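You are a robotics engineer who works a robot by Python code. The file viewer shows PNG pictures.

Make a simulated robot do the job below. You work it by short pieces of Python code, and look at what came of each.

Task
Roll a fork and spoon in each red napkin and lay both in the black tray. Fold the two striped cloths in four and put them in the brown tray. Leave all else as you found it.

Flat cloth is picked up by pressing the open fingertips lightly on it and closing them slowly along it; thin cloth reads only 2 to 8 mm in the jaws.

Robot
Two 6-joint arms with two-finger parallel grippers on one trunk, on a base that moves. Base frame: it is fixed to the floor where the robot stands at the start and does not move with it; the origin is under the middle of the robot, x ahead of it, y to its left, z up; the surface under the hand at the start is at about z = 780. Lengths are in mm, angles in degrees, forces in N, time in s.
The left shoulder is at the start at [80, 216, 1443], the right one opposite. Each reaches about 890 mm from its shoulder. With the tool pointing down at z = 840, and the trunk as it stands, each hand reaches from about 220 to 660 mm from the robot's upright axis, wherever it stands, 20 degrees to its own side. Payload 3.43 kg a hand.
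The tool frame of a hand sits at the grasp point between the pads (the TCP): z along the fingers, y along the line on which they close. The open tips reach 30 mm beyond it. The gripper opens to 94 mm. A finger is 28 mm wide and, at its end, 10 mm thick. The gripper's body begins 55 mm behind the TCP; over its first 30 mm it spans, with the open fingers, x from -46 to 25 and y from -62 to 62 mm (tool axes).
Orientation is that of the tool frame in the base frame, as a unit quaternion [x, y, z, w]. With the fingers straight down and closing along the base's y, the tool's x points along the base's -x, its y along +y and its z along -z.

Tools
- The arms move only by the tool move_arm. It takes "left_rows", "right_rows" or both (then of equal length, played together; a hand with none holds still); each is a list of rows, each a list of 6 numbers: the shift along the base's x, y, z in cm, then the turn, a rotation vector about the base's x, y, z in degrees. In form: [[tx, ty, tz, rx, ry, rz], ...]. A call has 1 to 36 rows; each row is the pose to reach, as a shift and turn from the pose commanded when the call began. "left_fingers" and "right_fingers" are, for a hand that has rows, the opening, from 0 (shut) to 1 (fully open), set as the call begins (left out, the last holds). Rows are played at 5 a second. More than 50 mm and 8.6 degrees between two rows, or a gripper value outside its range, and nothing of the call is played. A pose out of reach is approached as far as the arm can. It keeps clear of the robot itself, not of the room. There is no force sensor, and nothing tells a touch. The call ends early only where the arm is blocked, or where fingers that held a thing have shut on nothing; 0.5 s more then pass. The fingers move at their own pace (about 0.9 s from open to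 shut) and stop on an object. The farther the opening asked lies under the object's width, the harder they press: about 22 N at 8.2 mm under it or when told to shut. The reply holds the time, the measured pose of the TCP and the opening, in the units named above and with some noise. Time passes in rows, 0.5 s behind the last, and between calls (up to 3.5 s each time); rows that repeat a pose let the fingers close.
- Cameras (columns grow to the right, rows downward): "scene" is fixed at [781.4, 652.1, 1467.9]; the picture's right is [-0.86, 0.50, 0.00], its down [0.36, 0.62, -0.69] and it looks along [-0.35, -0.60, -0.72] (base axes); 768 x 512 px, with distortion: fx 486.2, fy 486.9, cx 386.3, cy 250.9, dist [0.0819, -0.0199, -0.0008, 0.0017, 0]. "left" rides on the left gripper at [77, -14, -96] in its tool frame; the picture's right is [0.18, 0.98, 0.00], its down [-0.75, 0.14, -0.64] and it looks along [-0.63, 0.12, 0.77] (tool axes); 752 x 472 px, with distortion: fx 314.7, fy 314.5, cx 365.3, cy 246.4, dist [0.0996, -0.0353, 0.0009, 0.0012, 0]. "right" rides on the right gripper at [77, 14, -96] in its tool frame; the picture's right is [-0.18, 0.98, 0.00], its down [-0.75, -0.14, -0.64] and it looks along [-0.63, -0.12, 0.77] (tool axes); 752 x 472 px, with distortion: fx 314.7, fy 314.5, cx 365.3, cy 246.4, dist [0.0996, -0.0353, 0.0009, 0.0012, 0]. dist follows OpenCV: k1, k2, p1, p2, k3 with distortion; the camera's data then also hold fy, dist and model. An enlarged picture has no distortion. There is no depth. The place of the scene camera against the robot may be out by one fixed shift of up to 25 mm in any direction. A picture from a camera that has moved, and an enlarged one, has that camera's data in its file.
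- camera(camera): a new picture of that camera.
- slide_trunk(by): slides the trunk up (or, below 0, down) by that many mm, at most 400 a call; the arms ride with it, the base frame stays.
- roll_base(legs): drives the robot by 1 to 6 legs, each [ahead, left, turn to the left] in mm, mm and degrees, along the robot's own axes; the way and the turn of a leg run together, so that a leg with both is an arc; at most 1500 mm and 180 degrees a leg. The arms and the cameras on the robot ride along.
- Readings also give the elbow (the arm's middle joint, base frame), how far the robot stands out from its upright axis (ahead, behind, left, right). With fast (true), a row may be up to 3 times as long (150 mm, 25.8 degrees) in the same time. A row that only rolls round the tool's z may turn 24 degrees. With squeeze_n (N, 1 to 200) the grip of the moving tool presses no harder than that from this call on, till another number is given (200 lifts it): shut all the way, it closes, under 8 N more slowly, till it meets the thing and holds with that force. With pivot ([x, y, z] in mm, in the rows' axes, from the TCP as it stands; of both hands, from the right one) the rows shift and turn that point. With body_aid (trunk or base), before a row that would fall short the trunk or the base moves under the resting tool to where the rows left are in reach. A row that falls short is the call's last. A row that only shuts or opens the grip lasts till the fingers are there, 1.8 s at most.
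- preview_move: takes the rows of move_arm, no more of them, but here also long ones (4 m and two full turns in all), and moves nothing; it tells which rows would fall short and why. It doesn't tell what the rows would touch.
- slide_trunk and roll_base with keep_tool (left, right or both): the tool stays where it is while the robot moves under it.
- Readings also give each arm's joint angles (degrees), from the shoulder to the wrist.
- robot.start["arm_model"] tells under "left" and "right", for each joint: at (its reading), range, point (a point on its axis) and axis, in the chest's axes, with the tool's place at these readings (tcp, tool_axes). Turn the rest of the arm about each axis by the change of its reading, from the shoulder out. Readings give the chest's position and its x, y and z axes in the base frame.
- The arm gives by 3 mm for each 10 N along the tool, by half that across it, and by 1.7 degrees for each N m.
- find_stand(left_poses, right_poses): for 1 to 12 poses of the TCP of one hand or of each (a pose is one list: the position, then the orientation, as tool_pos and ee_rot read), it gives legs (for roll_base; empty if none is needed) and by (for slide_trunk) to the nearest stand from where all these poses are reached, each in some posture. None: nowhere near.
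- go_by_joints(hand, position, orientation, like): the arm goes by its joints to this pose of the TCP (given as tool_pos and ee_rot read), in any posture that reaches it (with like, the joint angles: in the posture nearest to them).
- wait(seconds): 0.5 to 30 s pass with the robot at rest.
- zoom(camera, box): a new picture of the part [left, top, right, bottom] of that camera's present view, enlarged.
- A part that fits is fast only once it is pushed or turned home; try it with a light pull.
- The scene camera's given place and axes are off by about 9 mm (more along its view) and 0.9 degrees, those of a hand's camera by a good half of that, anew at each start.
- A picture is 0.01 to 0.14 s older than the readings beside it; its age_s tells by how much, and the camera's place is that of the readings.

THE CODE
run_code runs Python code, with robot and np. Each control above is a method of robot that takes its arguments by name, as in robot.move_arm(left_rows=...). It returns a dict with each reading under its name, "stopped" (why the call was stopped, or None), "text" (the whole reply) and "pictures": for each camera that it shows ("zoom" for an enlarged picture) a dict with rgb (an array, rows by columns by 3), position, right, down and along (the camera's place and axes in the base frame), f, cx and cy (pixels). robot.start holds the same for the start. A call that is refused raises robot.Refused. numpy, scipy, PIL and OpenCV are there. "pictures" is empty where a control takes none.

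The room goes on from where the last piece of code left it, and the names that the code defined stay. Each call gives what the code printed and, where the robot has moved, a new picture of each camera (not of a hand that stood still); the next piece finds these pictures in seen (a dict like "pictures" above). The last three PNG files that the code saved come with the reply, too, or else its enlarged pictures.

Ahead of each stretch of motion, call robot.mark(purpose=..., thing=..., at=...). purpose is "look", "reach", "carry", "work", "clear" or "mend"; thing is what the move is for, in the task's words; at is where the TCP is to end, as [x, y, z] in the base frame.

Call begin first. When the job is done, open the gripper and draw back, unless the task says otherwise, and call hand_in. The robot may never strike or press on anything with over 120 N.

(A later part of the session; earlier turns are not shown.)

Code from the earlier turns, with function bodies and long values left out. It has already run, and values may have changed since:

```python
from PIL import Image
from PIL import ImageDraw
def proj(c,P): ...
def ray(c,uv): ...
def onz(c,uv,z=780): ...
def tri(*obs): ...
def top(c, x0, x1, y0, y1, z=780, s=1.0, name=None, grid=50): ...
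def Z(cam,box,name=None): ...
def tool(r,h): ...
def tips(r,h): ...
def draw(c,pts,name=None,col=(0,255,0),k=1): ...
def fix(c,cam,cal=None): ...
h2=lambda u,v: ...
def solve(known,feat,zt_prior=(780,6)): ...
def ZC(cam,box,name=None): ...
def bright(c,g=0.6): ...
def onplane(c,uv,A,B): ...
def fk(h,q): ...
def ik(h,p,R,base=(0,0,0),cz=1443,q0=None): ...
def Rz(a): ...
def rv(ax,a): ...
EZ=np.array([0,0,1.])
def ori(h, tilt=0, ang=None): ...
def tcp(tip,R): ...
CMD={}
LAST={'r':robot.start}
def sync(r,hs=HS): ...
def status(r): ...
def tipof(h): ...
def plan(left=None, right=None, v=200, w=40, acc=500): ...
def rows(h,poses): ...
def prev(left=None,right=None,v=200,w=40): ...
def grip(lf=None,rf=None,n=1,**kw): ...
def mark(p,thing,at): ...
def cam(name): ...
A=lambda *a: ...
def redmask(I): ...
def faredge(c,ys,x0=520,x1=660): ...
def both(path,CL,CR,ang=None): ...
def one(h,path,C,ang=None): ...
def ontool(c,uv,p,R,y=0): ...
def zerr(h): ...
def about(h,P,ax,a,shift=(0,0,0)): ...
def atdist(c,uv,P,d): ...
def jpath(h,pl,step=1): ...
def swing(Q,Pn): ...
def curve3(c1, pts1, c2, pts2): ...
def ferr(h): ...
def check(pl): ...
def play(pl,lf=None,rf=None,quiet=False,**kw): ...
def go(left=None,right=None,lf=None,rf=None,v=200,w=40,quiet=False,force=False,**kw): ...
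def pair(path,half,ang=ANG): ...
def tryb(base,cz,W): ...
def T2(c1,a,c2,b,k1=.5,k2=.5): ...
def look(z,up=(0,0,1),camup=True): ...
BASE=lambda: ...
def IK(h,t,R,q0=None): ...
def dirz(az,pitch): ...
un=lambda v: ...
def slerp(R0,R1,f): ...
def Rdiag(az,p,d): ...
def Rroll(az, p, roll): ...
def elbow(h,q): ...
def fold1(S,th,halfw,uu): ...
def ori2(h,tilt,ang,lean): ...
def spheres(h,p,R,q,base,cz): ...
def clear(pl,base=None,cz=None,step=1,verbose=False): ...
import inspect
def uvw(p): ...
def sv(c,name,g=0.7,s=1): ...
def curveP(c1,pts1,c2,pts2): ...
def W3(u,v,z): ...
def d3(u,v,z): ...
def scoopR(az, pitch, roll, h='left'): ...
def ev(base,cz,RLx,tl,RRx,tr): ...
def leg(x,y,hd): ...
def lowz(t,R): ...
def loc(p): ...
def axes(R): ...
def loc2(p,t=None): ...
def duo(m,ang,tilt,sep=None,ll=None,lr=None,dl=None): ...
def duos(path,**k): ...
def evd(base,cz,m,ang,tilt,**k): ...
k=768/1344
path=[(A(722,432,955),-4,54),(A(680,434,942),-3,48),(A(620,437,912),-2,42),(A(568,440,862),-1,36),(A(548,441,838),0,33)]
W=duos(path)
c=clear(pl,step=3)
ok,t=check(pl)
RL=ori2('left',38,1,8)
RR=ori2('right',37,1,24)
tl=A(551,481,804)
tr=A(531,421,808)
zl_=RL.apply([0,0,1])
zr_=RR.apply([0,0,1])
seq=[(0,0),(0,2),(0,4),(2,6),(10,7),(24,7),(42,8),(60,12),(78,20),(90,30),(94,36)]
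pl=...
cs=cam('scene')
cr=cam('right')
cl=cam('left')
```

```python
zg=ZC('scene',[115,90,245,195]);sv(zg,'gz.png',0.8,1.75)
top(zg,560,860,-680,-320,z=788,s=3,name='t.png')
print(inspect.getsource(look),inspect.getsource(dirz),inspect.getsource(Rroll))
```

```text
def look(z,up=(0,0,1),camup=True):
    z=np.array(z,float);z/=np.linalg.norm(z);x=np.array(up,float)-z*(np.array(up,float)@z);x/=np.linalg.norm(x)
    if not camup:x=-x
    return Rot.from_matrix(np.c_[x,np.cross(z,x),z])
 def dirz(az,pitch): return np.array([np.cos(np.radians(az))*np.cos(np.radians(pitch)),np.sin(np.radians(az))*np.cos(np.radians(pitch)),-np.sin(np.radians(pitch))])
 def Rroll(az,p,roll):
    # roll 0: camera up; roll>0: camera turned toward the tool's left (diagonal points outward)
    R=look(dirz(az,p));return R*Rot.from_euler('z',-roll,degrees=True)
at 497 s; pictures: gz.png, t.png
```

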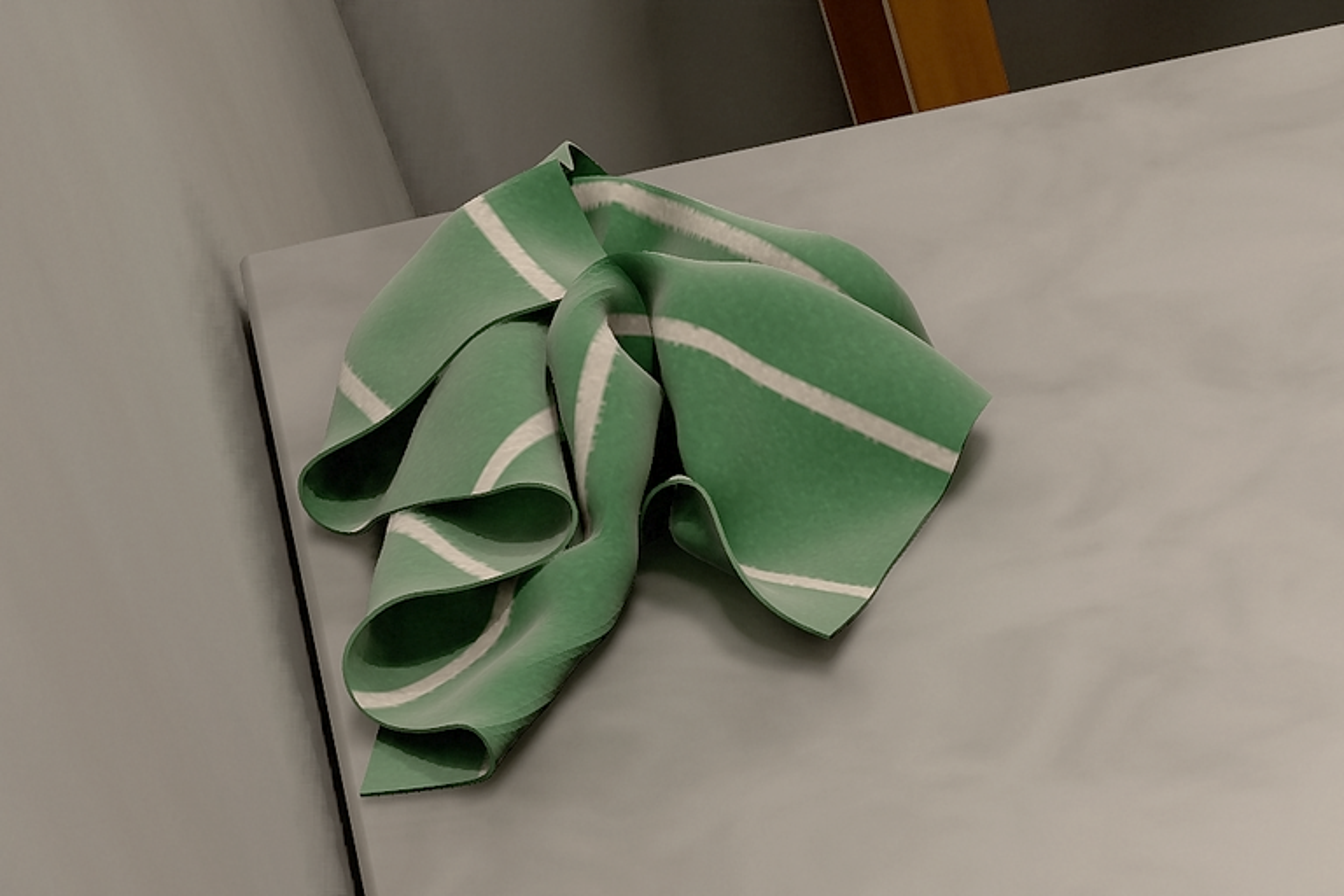

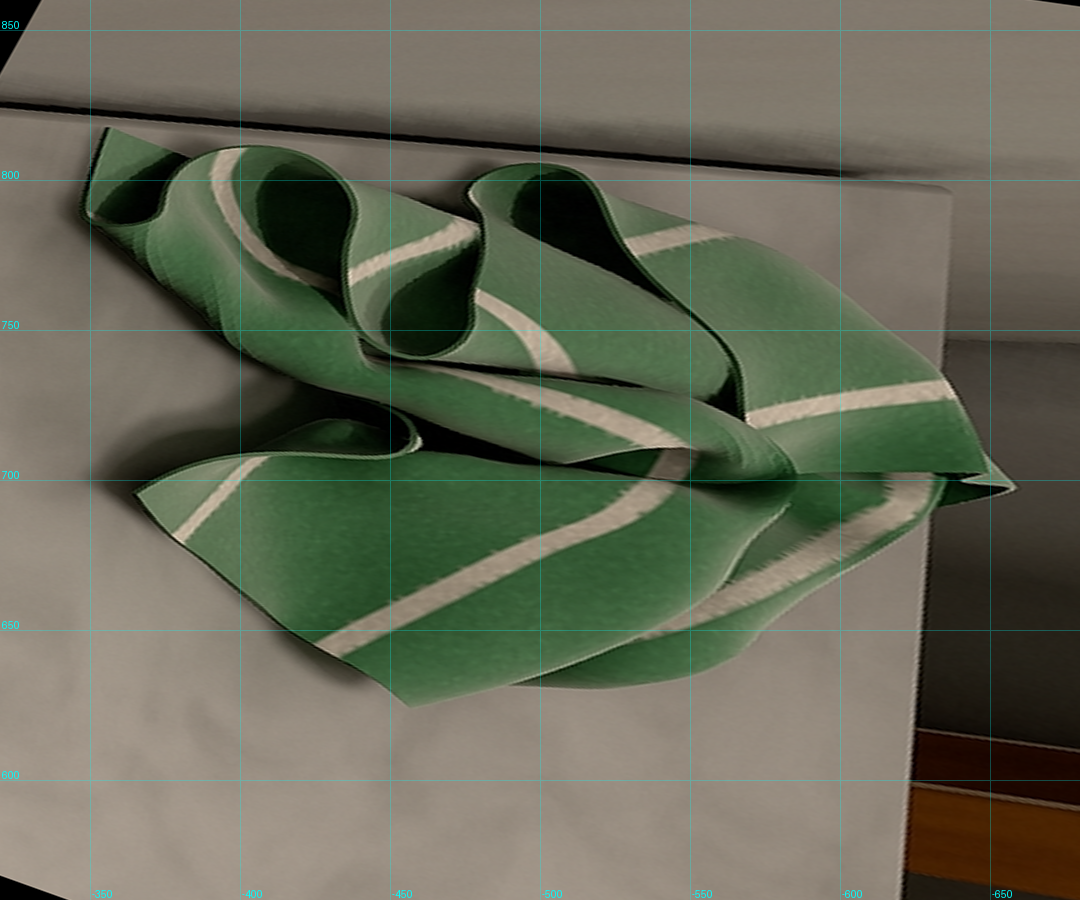

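```python
def torel(base,cz,t,R):
    # the same pose against the robot, for the robot as it stands now
    b=BASE();Q=Rz(b[2]-base[2]);p=Q.apply(np.array(t)-A(base[0],base[1],0))+A(b[0],b[1],LAST['r']['chest position'][2]-cz);return p,Q*R
def standok(base,cz,W):
    kw={}
    for h in W:
        kw[h+'_poses']=[]
        for t,R in W[h]:
            p,Q=torel(base,cz,t,R);kw[h+'_poses'].append([float(x) for x in np.r_[tcp(p,Q),Q.as_quat()]])
    return robot.find_stand(**kw)['text'][:160]
TH=-94.8;UU=Rz(TH).apply([1,0,0]);VV=Rz(TH).apply([0,1,0])
def laypath(S,P,half=185):
    return dict(left=[(S+du*UU+half*VV+A(0,0,z),ori2('left',tl_,TH,0)) for du,z,tl_,tr_ in P],right=[(S+du*UU-half*VV+A(0,0,z),ori2('right',tr_,TH,0)) for du,z,tl_,tr_ in P])
P=[(-35,1085,45,35),(90,990,50,35),(185,915,55,35),(15,803,35,30)]
for base,y0 in [((60,-20,-45),-370),((60,-60,-45),-380),((40,-40,-40),-380),((70,0,-52),-380),((30,-100,-35),-380)]:
    S=A(445,y0,0);W=laypath(S,P);print(base,y0,standok(base,1379,W))
    for o in tryb(base,1379,W): print('   ',o)
```

```text
(60, -20, -45) -370 legs: None
by: None
    ('l', [10, 26, 0, 104, 39, -101, -132], 0.0)
    ('l', [0, 29, 0, 78, 37, -74, -139], 0.0)
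    ('l', [-6, 43, 0, 38, 50, -47, -158], 0.0)
    ('l', [2, 26, 0, 57, 30, -63, -151], 0.0)
    ('r', [-54, -3, 0, 140, -51, -115, -24], 76.4)
    ('r', [-30, 0, 0, 128, -38, -115, -31], 0.0)
    ('r', [-14, 0, 0, 114, -31, -95, -34], 0.0)
    ('r', [-41, -8, 0, 103, -30, -95, -2], 0.0)
(60, -60, -45) -380 legs: None
by: None
    ('l', [14, 24, 0, 108, 41, -104, -133], 0.0)
    ('l', [2, 26, 0, 84, 38, -77, -140], 0.0)
    ('l', [-5, 36, 0, 50, 47, -52, -154], 0.0)
    ('l', [5, 22, 0, 63, 31, -67, -152], 0.0)
    ('r', [-59, -4, 0, 140, -52, -115, -19], 86.0)
    ('r', [-35, -2, 0, 129, -40, -115, -27], 8.1)
    ('r', [-19, -3, 0, 116, -33, -97, -31], 0.0)
    ('r', [-46, -8, 0, 103, -30, -97, 3], 0.0)
(40, -40, -40) -380 legs: None
by: None
    ('l', [7, 30, 0, 98, 39, -100, -135], 0.0)
    ('l', [-4, 34, 0, 70, 39, -72, -142], 0.0)
    ('l', [-10, 55, 0, 15, 60, -41, -172], 4.1)
    ('l', [-1, 33, 0, 46, 32, -60, -155], 0.0)
    ('r', [-52, -3, 0, 140, -52, -115, -21], 81.9)
    ('r', [-28, -1, 0, 128, -39, -115, -28], 4.6)
    ('r', [-12, -2, 0, 115, -32, -97, -32], 0.0)
    ('r', [-39, -8, 0, 103, -30, -96, 1], 0.0)
(70, 0, -52) -380 legs: None
by: None
    ('l', [15, 25, 0, 108, 38, -102, -130], 0.0)
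    ('l', [5, 27, 0, 81, 36, -74, -137], 0.0)
    ('l', [-1, 40, 0, 43, 48, -47, -153], 0.0)
    ('l', [7, 24, 0, 61, 29, -64, -149], 0.0)
    ('r', [-53, 1, 0, 137, -50, -115, -30], 62.5)
    ('r', [-30, 4, 0, 123, -36, -111, -35], 0.0)
    ('r', [-17, 5, 0, 107, -30, -92, -37], 0.0)
    ('r', [-40, -5, 0, 100, -30, -91, -9], 0.0)
(30, -100, -35) -380 legs: None
by: None
    ('l', [7, 30, 0, 99, 42, -103, -138], 0.0)
    ('l', [-4, 32, 0, 74, 41, -76, -145], 0.0)
    ('l', [-11, 45, 0, 33, 54, -50, -165], 0.0)
    ('l', [-1, 30, 0, 51, 33, -65, -159], 0.0)
    ('r', [-59, -6, 0, 140, -52, -115, -11], 104.3)
    ('r', [-35, -7, 0, 132, -42, -115, -18], 24.1)
    ('r', [-17, -7, 0, 120, -35, -102, -24], 0.0)
    ('r', [-46, -8, 0, 103, -29, -102, 12], 0.0)
at 497 s; pictures: scene
```

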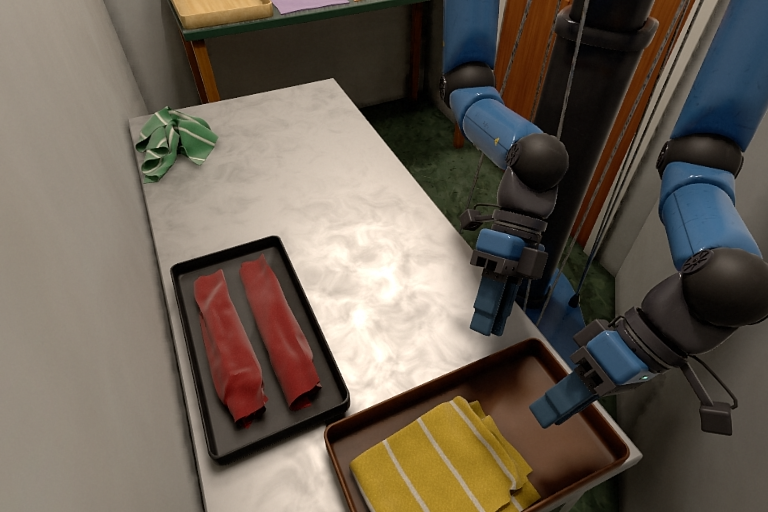

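```python
B1=(55,-45,-35)
GC=A(692,-373,795)
RLw=ori2('left',42,-48,8);tLw=GC-135*RLw.apply([0,0,1])+A(0,0,10)
b1=A(B1[0],B1[1],0);RRw=ori2('right',58,B1[2]+5,0);tRw=b1+Rz(B1[2]).apply([450,-270,990])
tl,RL=torel(B1,1379,tLw,RLw);tr,RR=torel(B1,1379,tRw,RRw)
print(tl,tr)
TH=-45;UU=Rz(TH).apply([1,0,0]);VV=Rz(TH).apply([0,1,0]);S=A(335,-430,0)+210*VV
W=laypath(S,[(-35,1085,52,52),(90,990,50,50),(185,915,55,50),(15,803,35,35)]);print(standok(B1,1379,W))
for o in tryb(B1,1379,W): print('   ',o)
pl=plan(left=[(tl,RL)],right=[(tr,RR)],v=220,w=40);c=clear(pl,step=2);ok=check(pl)[0];print(c,ok)
if ok and min(c)>20:
    mark('reach','green striped cloth',tcp(tLw,RLw))
    play(pl,lf=30,rf=30,quiet=True)
    r=robot.roll_base(legs=[leg(*B1)]);sync(r);status(r)
```

```text
[524.59505731 465.10202329 903.9481998 ] [557.73558339  24.25169629 989.6       ]
legs: [[0.0, -75.0, 0.0]]
by: 0.0
    ('l', [14, -7, 0, 146, 19, -89, -106], 0.0)
    ('l', [6, 3, 0, 116, 13, -71, -104], 0.0)
    ('l', [3, 12, 0, 87, 14, -46, -107], 0.0)
    ('l', [7, -5, 0, 98, 11, -60, -110], 0.0)
    ('r', [-40, -11, 0, 147, -39, -96, -58], 14.6)
    ('r', [-19, -4, 0, 124, -23, -75, -64], 0.0)
    ('r', [-13, 6, 0, 99, -20, -58, -64], 0.0)
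    ('r', [-22, -12, 0, 105, -20, -64, -53], 0.0)
[91, 146, 214, 283, 312, 302, 302] False
at 497 s; pictures: scene
```

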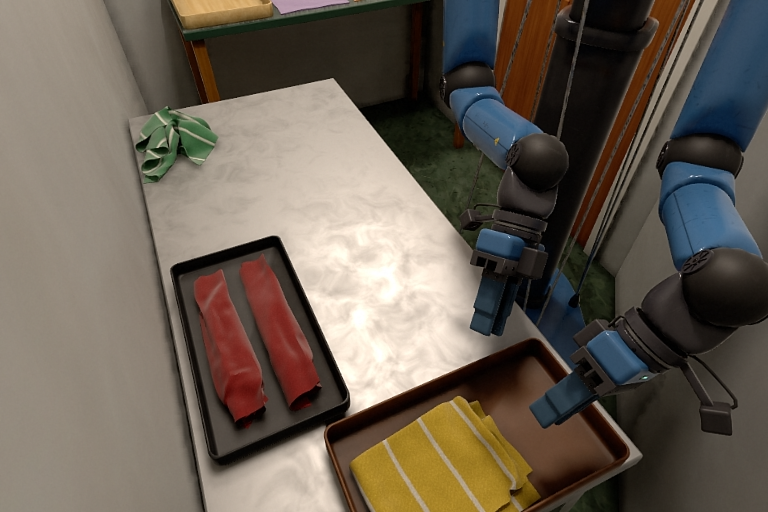

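```python
print(check(pl)[1][:300])
for B1 in [(25,-25,-38),(20,-50,-38),(30,-10,-42)]:
    print(B1,standok(B1,1379,W),[o for o in tryb(B1,1379,W)][4],tryb(B1,1379,{'left':[(GC,ori2('left',40,-55,8)),(GC,ori2('left',15,-39,0))]}),round(0.68*(B1[0]+631)-0.733*(B1[1]+12)))
```

```text
right hand would fall short: row 11 (row 11: the arm would meet the robot's body; short by 10.0 mm and 1.0 degrees; the last pose is in reach with the trunk moved by -50.0 mm; with body_aid the robot looks for a place from which the rows are in reach)
(25, -25, -38) legs: []
by: 0.0 ('r', [-35, -5, 0, 144, -32, -94, -64], 0.0) [('l', [0, 34, 0, 40, 29, -40, -126], 0.0), ('l', [-7, 53, 0, 12, -2, -48, -82], 14.8)] 456
(20, -50, -38) legs: []
by: 0.0 ('r', [-41, -4, 0, 143, -36, -97, -61], 0.0) [('l', [2, 31, 0, 45, 29, -44, -128], 0.0), ('l', [-5, 53, 0, 12, -1, -50, -85], 5.0)] 471
(30, -10, -42) legs: []
by: 0.0 ('r', [-35, -3, 0, 142, -29, -93, -66], 0.0) [('l', [3, 31, 0, 45, 27, -42, -124], 0.0), ('l', [-4, 53, 0, 12, -2, -49, -81], 9.0)] 448
at 497 s; pictures: scene
```

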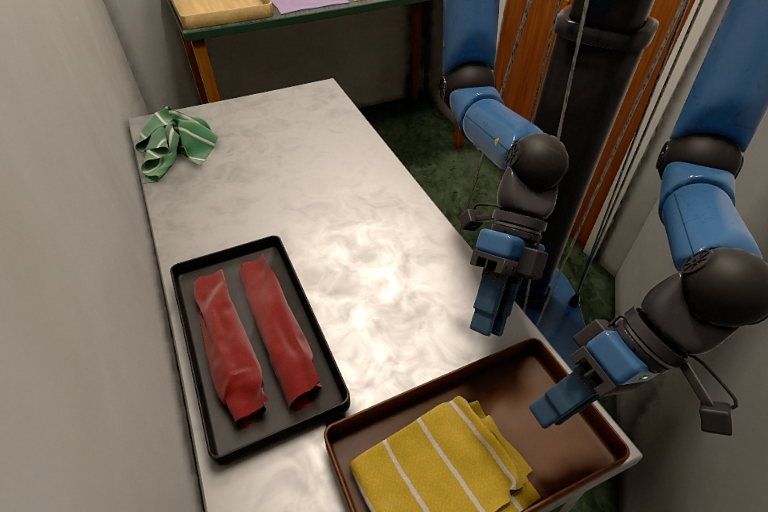

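```python
B1=(30,-50,-39)
b1=A(B1[0],B1[1],0);RRw=ori2('right',52,B1[2]+8,0);tRw=b1+Rz(B1[2]).apply([490,-260,960])
tl,RL=torel(B1,1379,tLw,RLw);tr,RR=torel(B1,1379,tRw,RRw)
pl=plan(left=[(tl,RL)],right=[(tr,RR)],v=220,w=40);c=clear(pl,step=2);ok,t=check(pl);print(tl,tr,c,ok,t[:200])
if ok and min(c)>20:
    mark('reach','green striped cloth',tcp(tLw,RLw))
    play(pl,lf=30,rf=30,quiet=True)
    r=robot.roll_base(legs=[leg(*B1)]);sync(r);status(r)
```

```text
[499.81296855 523.2967895  903.9481998 ] [588.40691045  51.80654516 959.6       ] [92, 152, 231, 311, 315, 314, 314] True every row is in reach
t=502.8 stop=None base=[29.2, -44.0, -39.2] cz=1379
 left tip=[ 644.5 -288.8  904.3] gap=29.8 err=[0. 0. 0.] 0.0deg q=[   6    8    0   98   19  -68 -109]
 right tip=[ 243.7 -553.9  959.8] gap=30.0 err=[0. 0. 0.] 0.0deg q=[  17  -17    0  129   22  -64 -117]
at 503 s; pictures: scene, right, left
```

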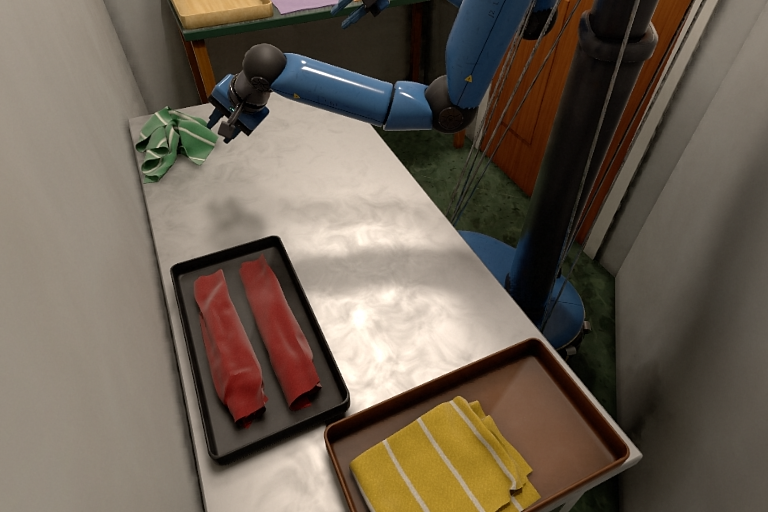

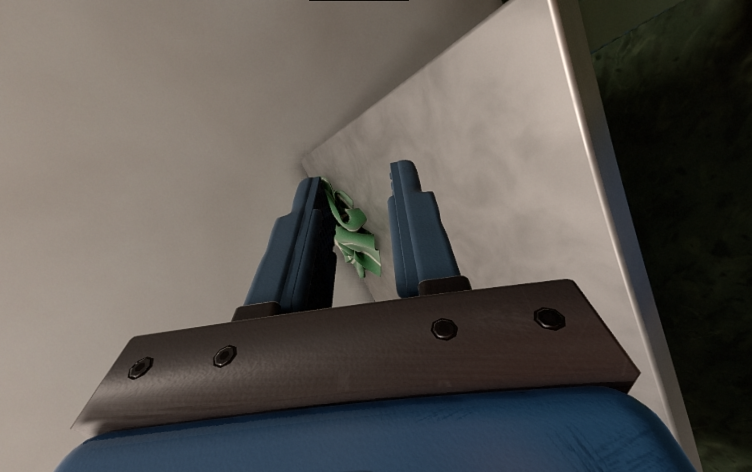

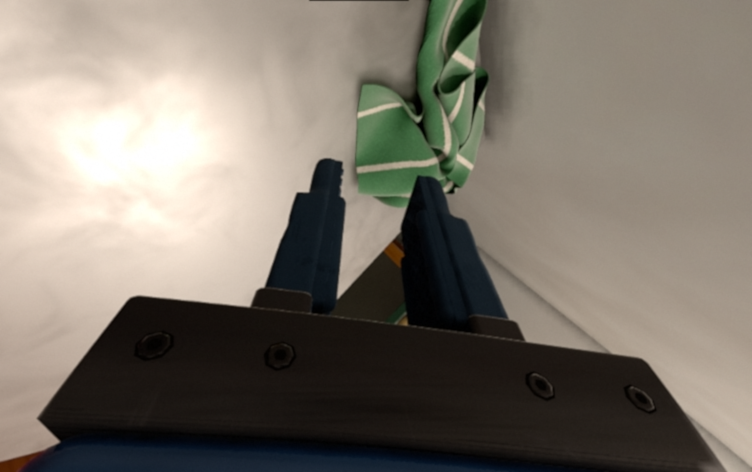

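```python
zl=ZC('left',[310,50,510,220]);sv(zl,'lz.png',0.9);zr=ZC('right',[300,170,420,290]);sv(zr,'rz.png',0.8);zg=ZC('scene',[115,90,245,195]);sv(zg,'gz.png',0.8,1.75)
```

```text
at 503 s; pictures: lz.png, rz.png, gz.png
```

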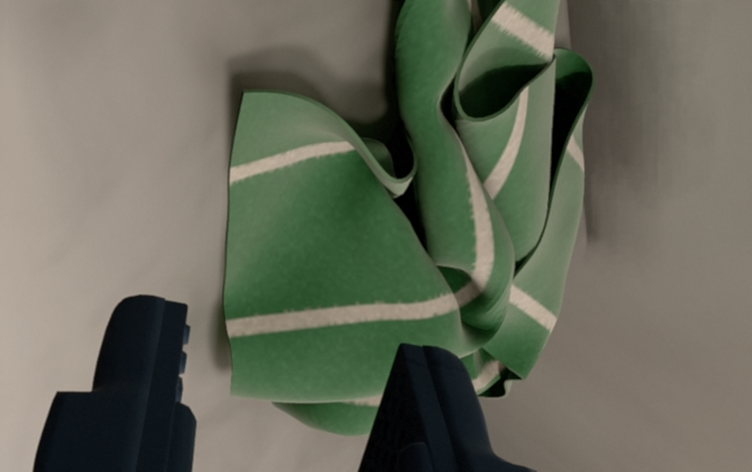

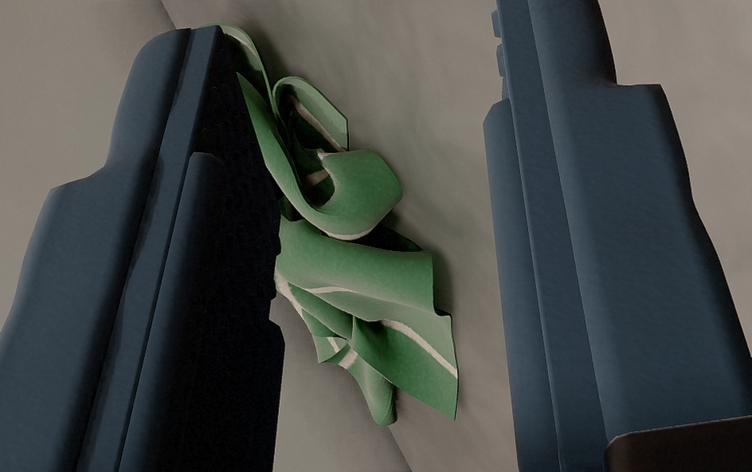

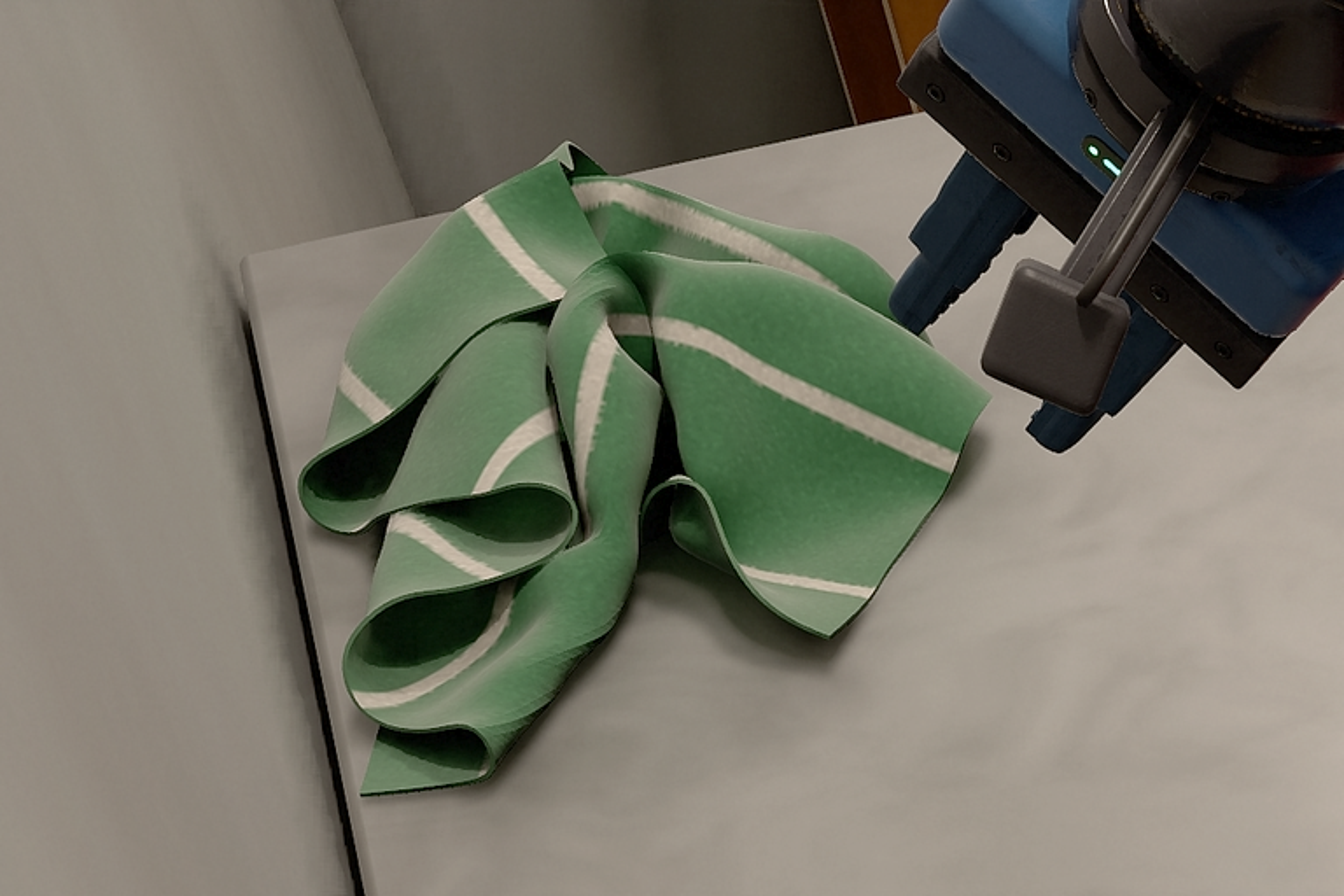

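```python
def T3(*obs):
    p,e=tri(*[(c,(uv[0]*kk,uv[1]*kk)) for c,uv,kk in obs]);print(np.round(p,1),np.round(e,1));return np.array(p)
C0=T3((zl,(244,91),1),(zr,(455,420),1))
T3((zl,(244,91),1),(zg,(831,637),k))
S1=T3((zl,(231,176),1),(zr,(457,377),1))
T3((zl,(231,176),1),(zg,(872,593),k))
T3((zl,(226,328),1),(zg,(955,464),k))
T3((zl,(232,395),1),(zg,(991,397),k),(zr,(432,253),1))
T3((zl,(226,328),1),(zr,(440,312),1))
for p,e in curveP(zl,[(244,91),(285,92),(320,103),(352,130),(380,165),(402,182)],zg,np.array([(831,637),(790,622),(755,592),(730,555),(715,510),(695,482),(675,477)])*k): print(p,e)
```

```text
[ 696.2 -362.3  790. ] [1. 1.]
[ 695.8 -361.   791.3] [1. 1.]
[ 679.8 -386.1  783.9] [0.9 0.9]
[ 679.7 -386.1  784. ] [0.9 0.9]
[ 644.4 -418.5  794.3] [0.3 0.3]
[ 625.2 -458.3  787.2] [1.  1.1 0.2]
[ 644.7 -427.6  788.9] [0.7 0.7]
[ 696.8 -363.3  790.3] 0.0
[ 704.6 -372.1  794. ] 0.0
[ 709.  -378.8  800.5] 0.0
[ 710.7 -389.7  806.6] 0.1
[ 710.3 -402.7  812.5] 0.0
[ 713.9 -419.3  811.6] 0.0
at 503 s; pictures: none, as the robot has not moved
```

```python
ag=-42;ig=Rz(ag).apply([1,0,0]);eg=Rz(ag).apply([0,-1,0])
PG=A(677,-389,781)+14.5*ig
RL=ori2('left',3,ag,0)
print(tryb(BASE(),1239,{'left':[(PG,RL)]}))
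RR=ori2('right',60,-15,0);tr=A(330,-540,1060)
pl=plan(left=[(PG+A(0,0,190),RL)],right=[(tr,RR)],v=160,w=40);c=clear(pl,step=2);ok,t=check(pl);print(c,ok,t[:200])
if ok:
    mark('reach','green striped cloth',tcp(PG,RL))
    play(pl,lf=25,quiet=True)
    r=robot.slide_trunk(by=-140);sync(r);status(r)
    cl=cam('left');sv(cl,'l.png',0.9,2)
```

```text
[('l', [-7, 65, 0, 12, 0, -75, -86], 0.2)]
[314, 315, 314, 313, 313] True every row is in reach
t=507.7 stop=None base=[29.3, -44.0, -39.2] cz=1239
 left tip=[ 688.2 -399.1  831.3] gap=24.9 err=[0. 0. 0.] 0.0deg q=[ -7  58   0  36   0 -91 -86]
 right tip=[ 330.3 -540.5  920.3] gap=30.0 err=[0. 0. 0.] 0.0deg q=[  12   -4    0  131   32  -75 -120]
at 508 s; pictures: scene, right, left, l.png
```

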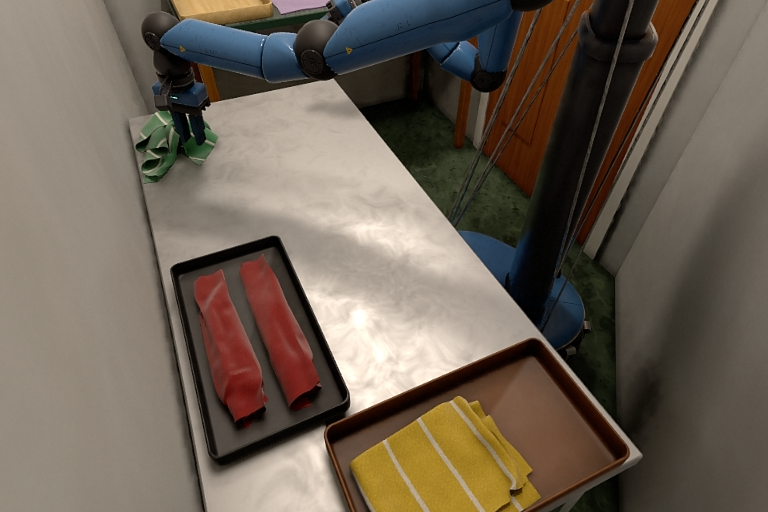

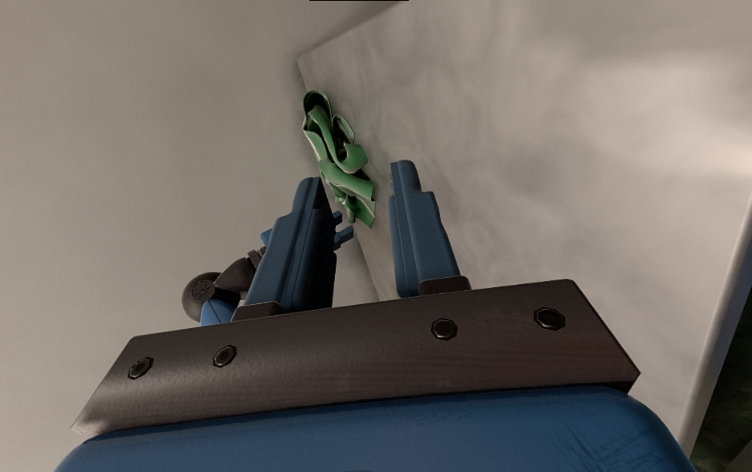

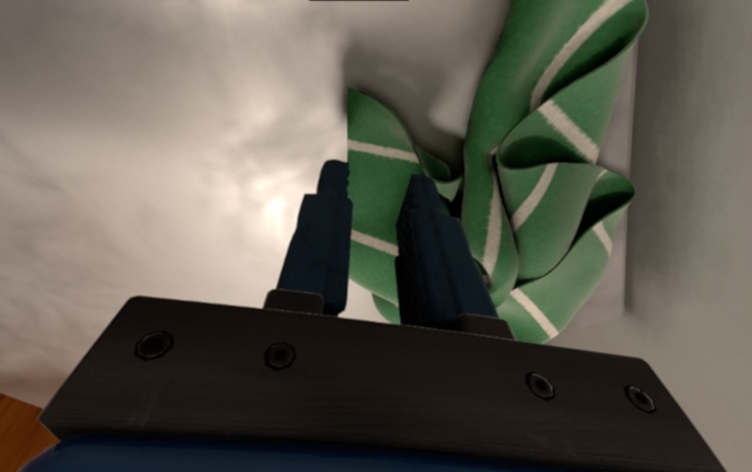

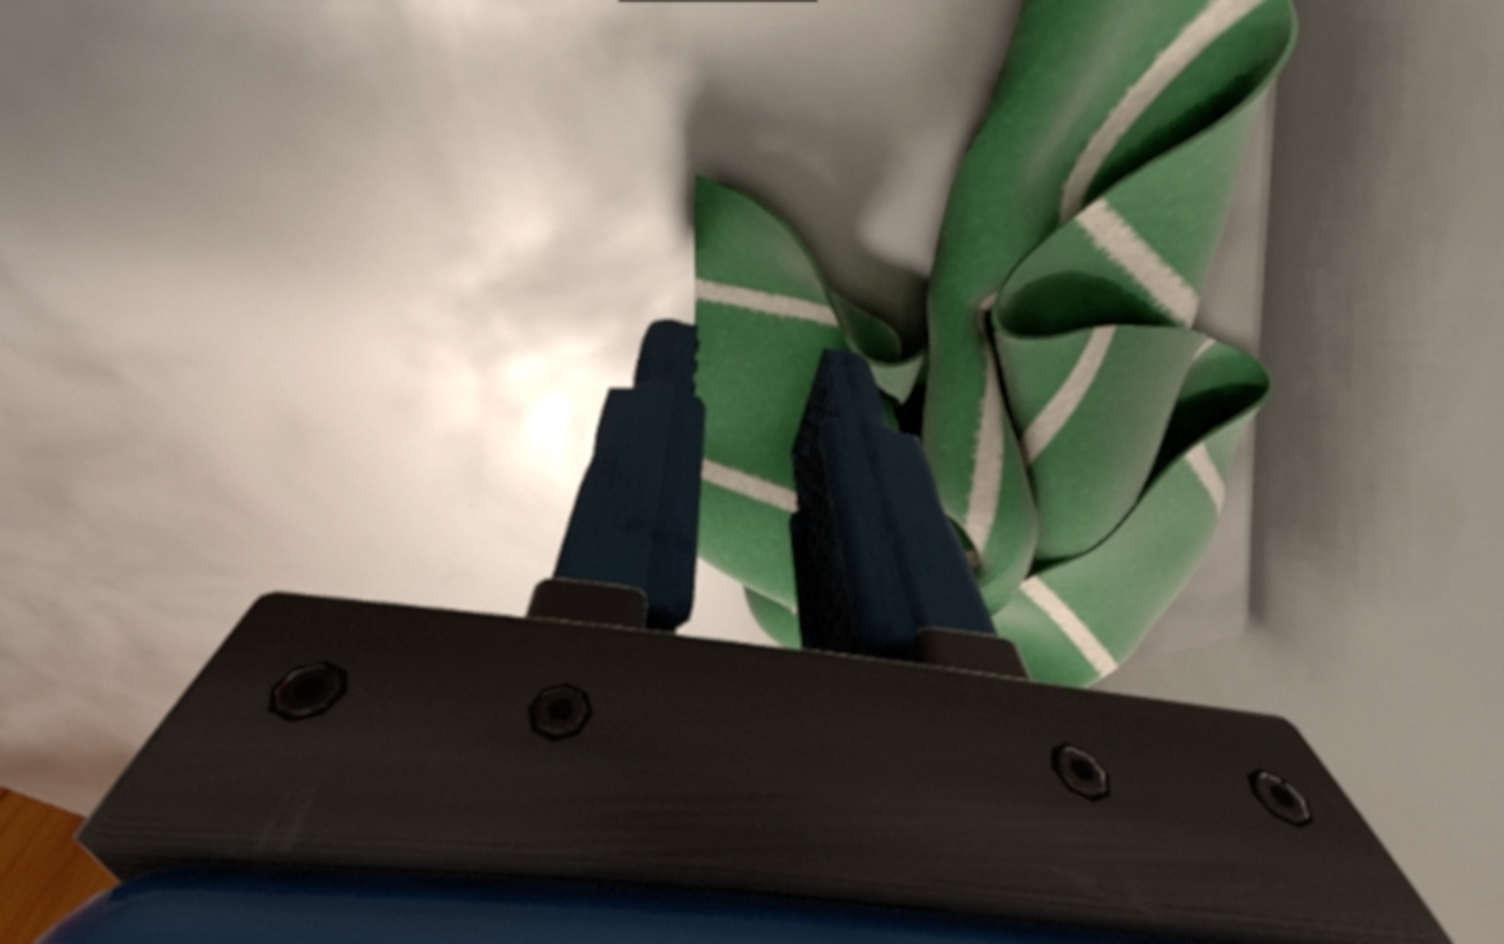

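```python
cl=cam('left')
def ge(p): d=np.array(p).ravel()-C0;return np.round([d@eg,d@ig,d[2]+C0[2]],1)
print(ge(T3((cl,(696,176),0.5),(zr,(455,420),1))),ge(T3((cl,(696,289),0.5),(zr,(457,377),1))))
print('tip',ge(tipof('left')),'PG',ge(PG))
print('stripe',ge(T3((cl,(836,316),0.5),(zg,(745,571),k))))
for p,e in curveP(cl,np.array([(696,176),(745,195),(790,230),(820,275),(845,335),(880,362)])*0.5,zg,np.array([(831,637),(790,622),(755,592),(730,555),(715,510),(695,482),(675,477)])*k): print(ge(p),e)
im=Image.fromarray(cl['rgb']).resize((1504,944),Image.BICUBIC);d=ImageDraw.Draw(im)
for y0,y1 in ((-22.5,-12.5),(12.5,22.5)):
    P=np.array([PG+a*eg+b*ig+3*EZ for a,b in ((-14,y0),(14,y0),(14,y1),(-14,y1),(-14,y0))]);d.line([tuple(x) for x in proj(cl,P)*2],fill=(255,0,0),width=2)
im.crop((500,100,1100,520)).resize((1200,840)).save('l.png')
```

```text
[ 695.9 -363.4  789.7] [1.6 1.6]
[ 680.1 -387.2  783.7] [1.8 1.8]
[1.000e+00 5.000e-01 7.897e+02] [ 29.3   4.7 783.7]
tip [ 32.7  18.7 831.3] PG [ 32.7  18.1 781. ]
[ 707.7 -418.6  779.6] [1.5 1.5]
stripe [ 34.1  46.2 779.6]
[  2.    1.9 788.7] 0.1
[  3.   13.5 792.3] 0.1
[  5.2  23.5 804.3] 0.0
[  6.2  27.2 825.9] 0.0
[ 24.   40.9 812. ] 0.0
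[ 29.   51.3 812.9] 0.0
at 508 s; pictures: l.png
```

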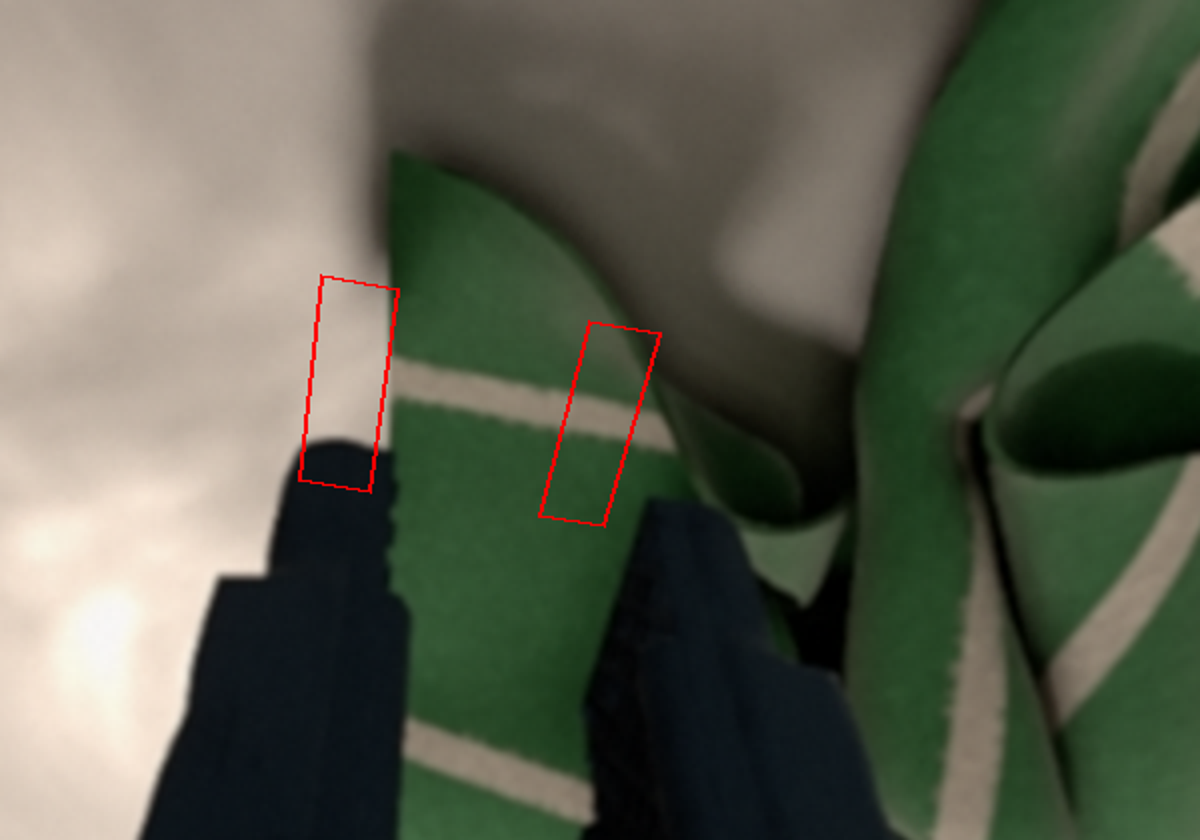

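```python
PG=C0+35.5*eg+21*ig;PG[2]=780.8
r=robot.slide_trunk(by=-25);sync(r)
print(IK('left',PG,RL))
go(left=[(PG+A(0,0,17),RL),(PG,RL)],v=40)
cl=cam('left');sv(ZC('left',[270,80,490,260]),'lz.png')
```

```text
(array([ -7,  61,   0,  26,   0, -84, -86]), 0.0)
t=510.1 stop=None base=[29.3, -44.0, -39.2] cz=1214
 left tip=[ 688.4 -403.   782.4] gap=24.9 err=[ 0.4 -0.1  1.6] 0.3deg q=[ -7  61   0  26   0 -84 -86]
 right tip=[ 330.3 -540.7  894.8] gap=30.0 err=[-0.3  0.  -0.9] 0.0deg q=[  12   -4    0  131   32  -75 -119]
at 510 s; pictures: scene, right, left, lz.png
```

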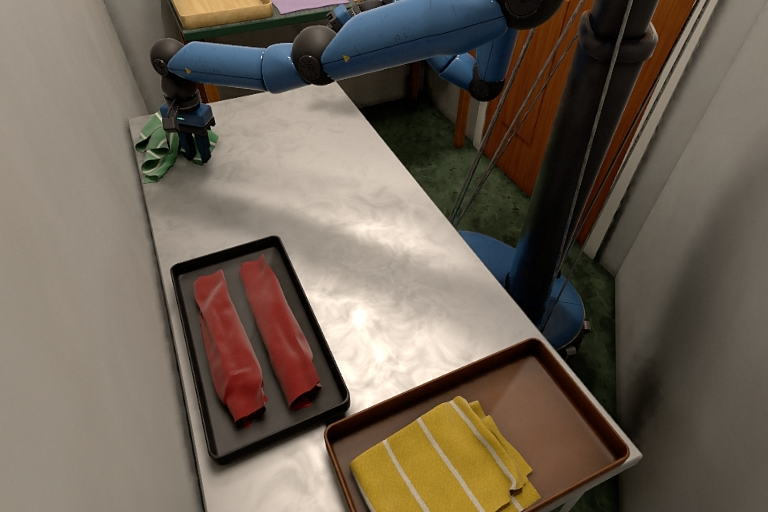

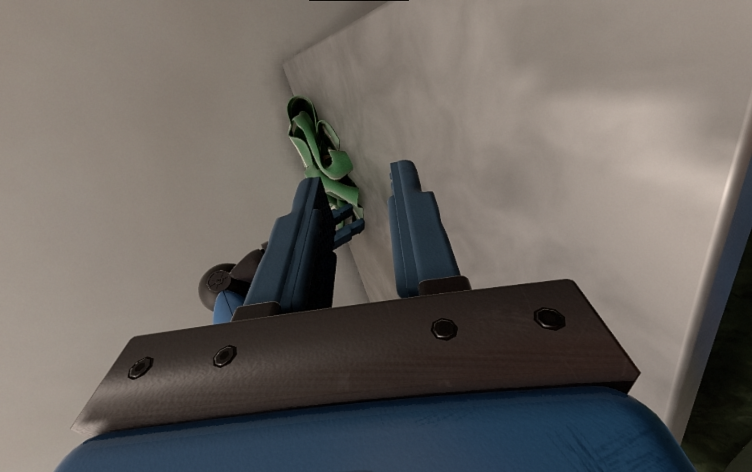

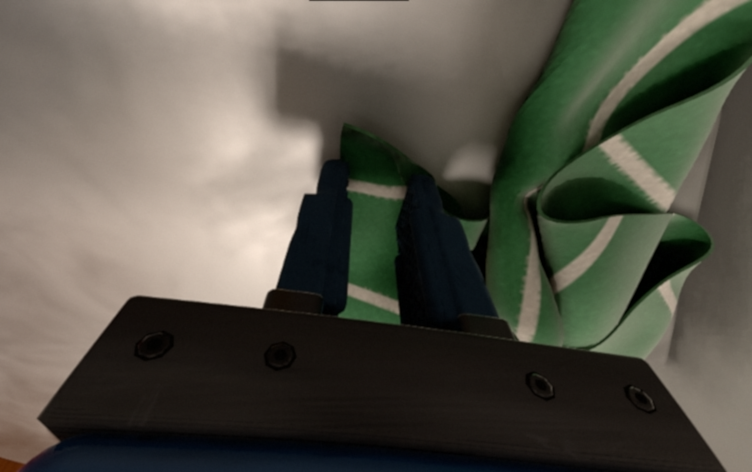

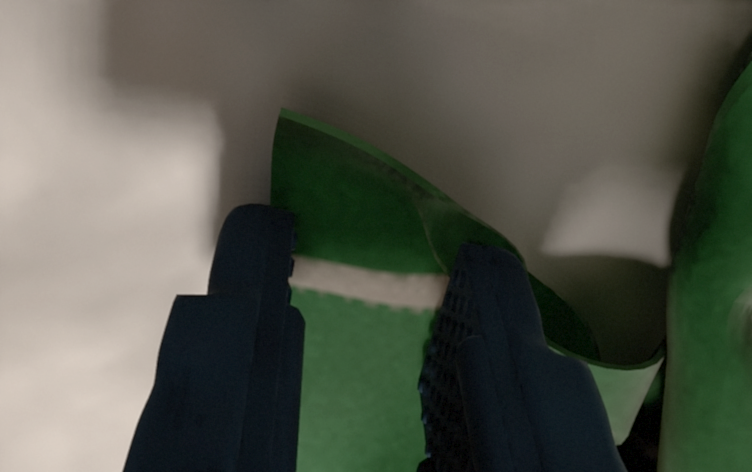

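```python
mark('work','green striped cloth',CMD['left'][0])
grip(lf=0,squeeze_n=15)
sv(ZC('left',[270,80,490,260]),'lz0.png')
mark('carry','green striped cloth',CMD['left'][0]+A(-20,15,60))
go(left=[(PG+A(-3,2,25),RL),(PG+A(-22,16,60),ori2('left',12,ag,0))],v=80,lf=0,squeeze_n=200)
sv(ZC('left',[270,80,490,260]),'lz.png')
```

```text
t=512.3 stop=None base=[29.3, -43.9, -39.2] cz=1213
 left tip=[ 688.7 -403.7  782.5] gap=0.0 err=[ 0.6 -0.9  1.7] 0.2deg q=[ -7  62   0  25   0 -83 -86]
 right tip=[ 330.3 -540.6  894.7] gap=30.0 err=[-0.3  0.1 -1. ] 0.0deg q=[  12   -4    0  131   32  -75 -119]
t=514.3 stop=None base=[29.3, -44.0, -39.2] cz=1213
 left tip=[ 666.1 -386.7  840.3] gap=0.0 err=[ 0.1  0.2 -0.5] 0.2deg q=[  -7   44    0   69   -1 -101  -86]
 right tip=[ 330.7 -540.9  894.4] gap=30.0 err=[ 0.1 -0.2 -1.3] 0.0deg q=[  12   -4    0  131   32  -75 -119]
at 514 s; pictures: scene, left, lz0.png, lz.png
```

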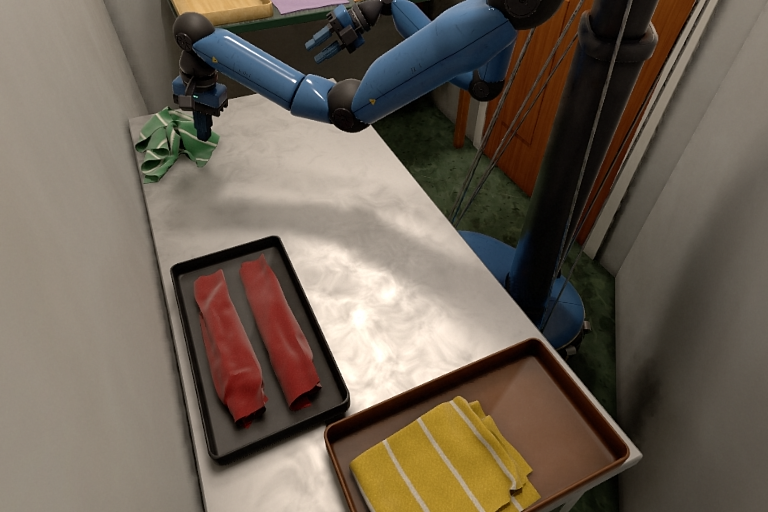

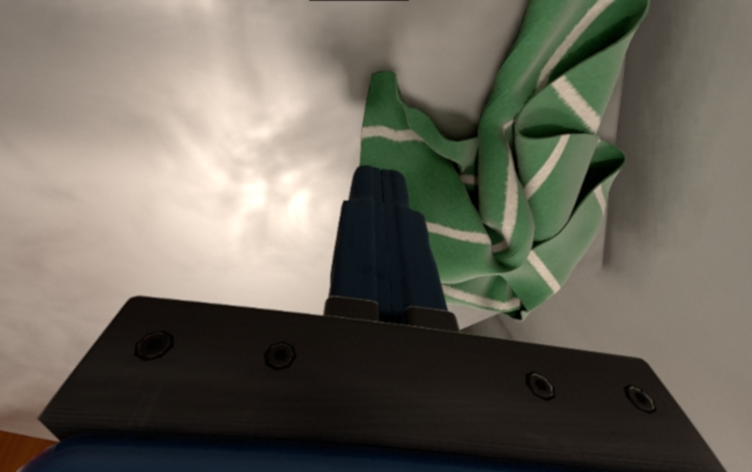

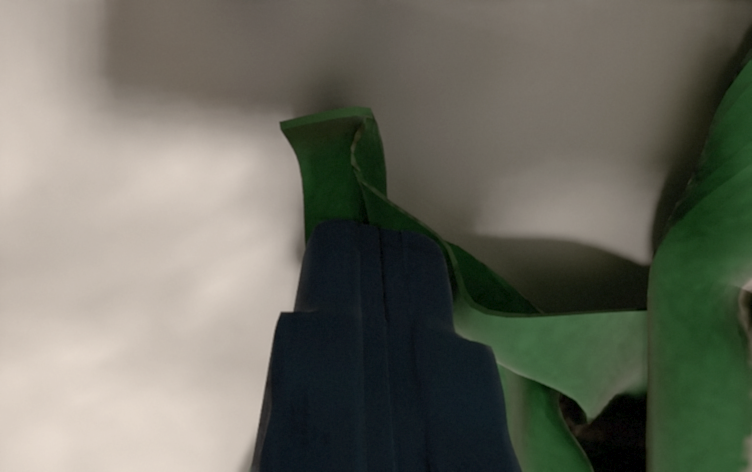

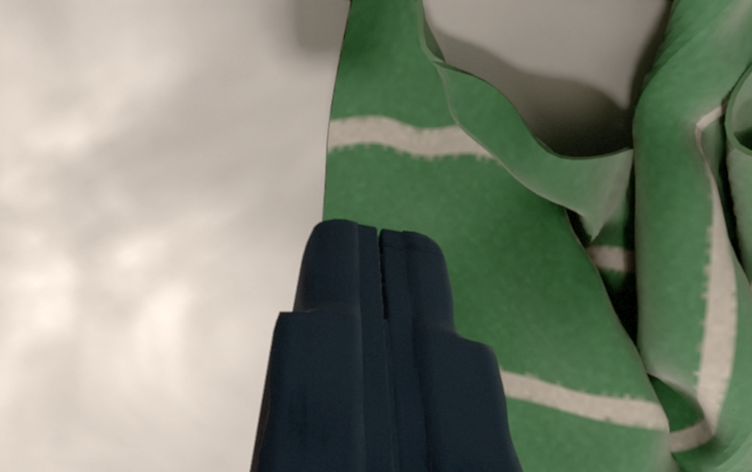

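```python
zl=ZC('left',[300,40,540,260]);sv(zl,'lz.png',0.8,1.75);zr=ZC('right',[325,160,395,250]);sv(zr,'rz.png',0.8,1.75);zg=ZC('scene',[160,125,235,175]);sv(zg,'gz.png',0.7,1.75)
```

```text
at 514 s; pictures: lz.png, rz.png, gz.png
```

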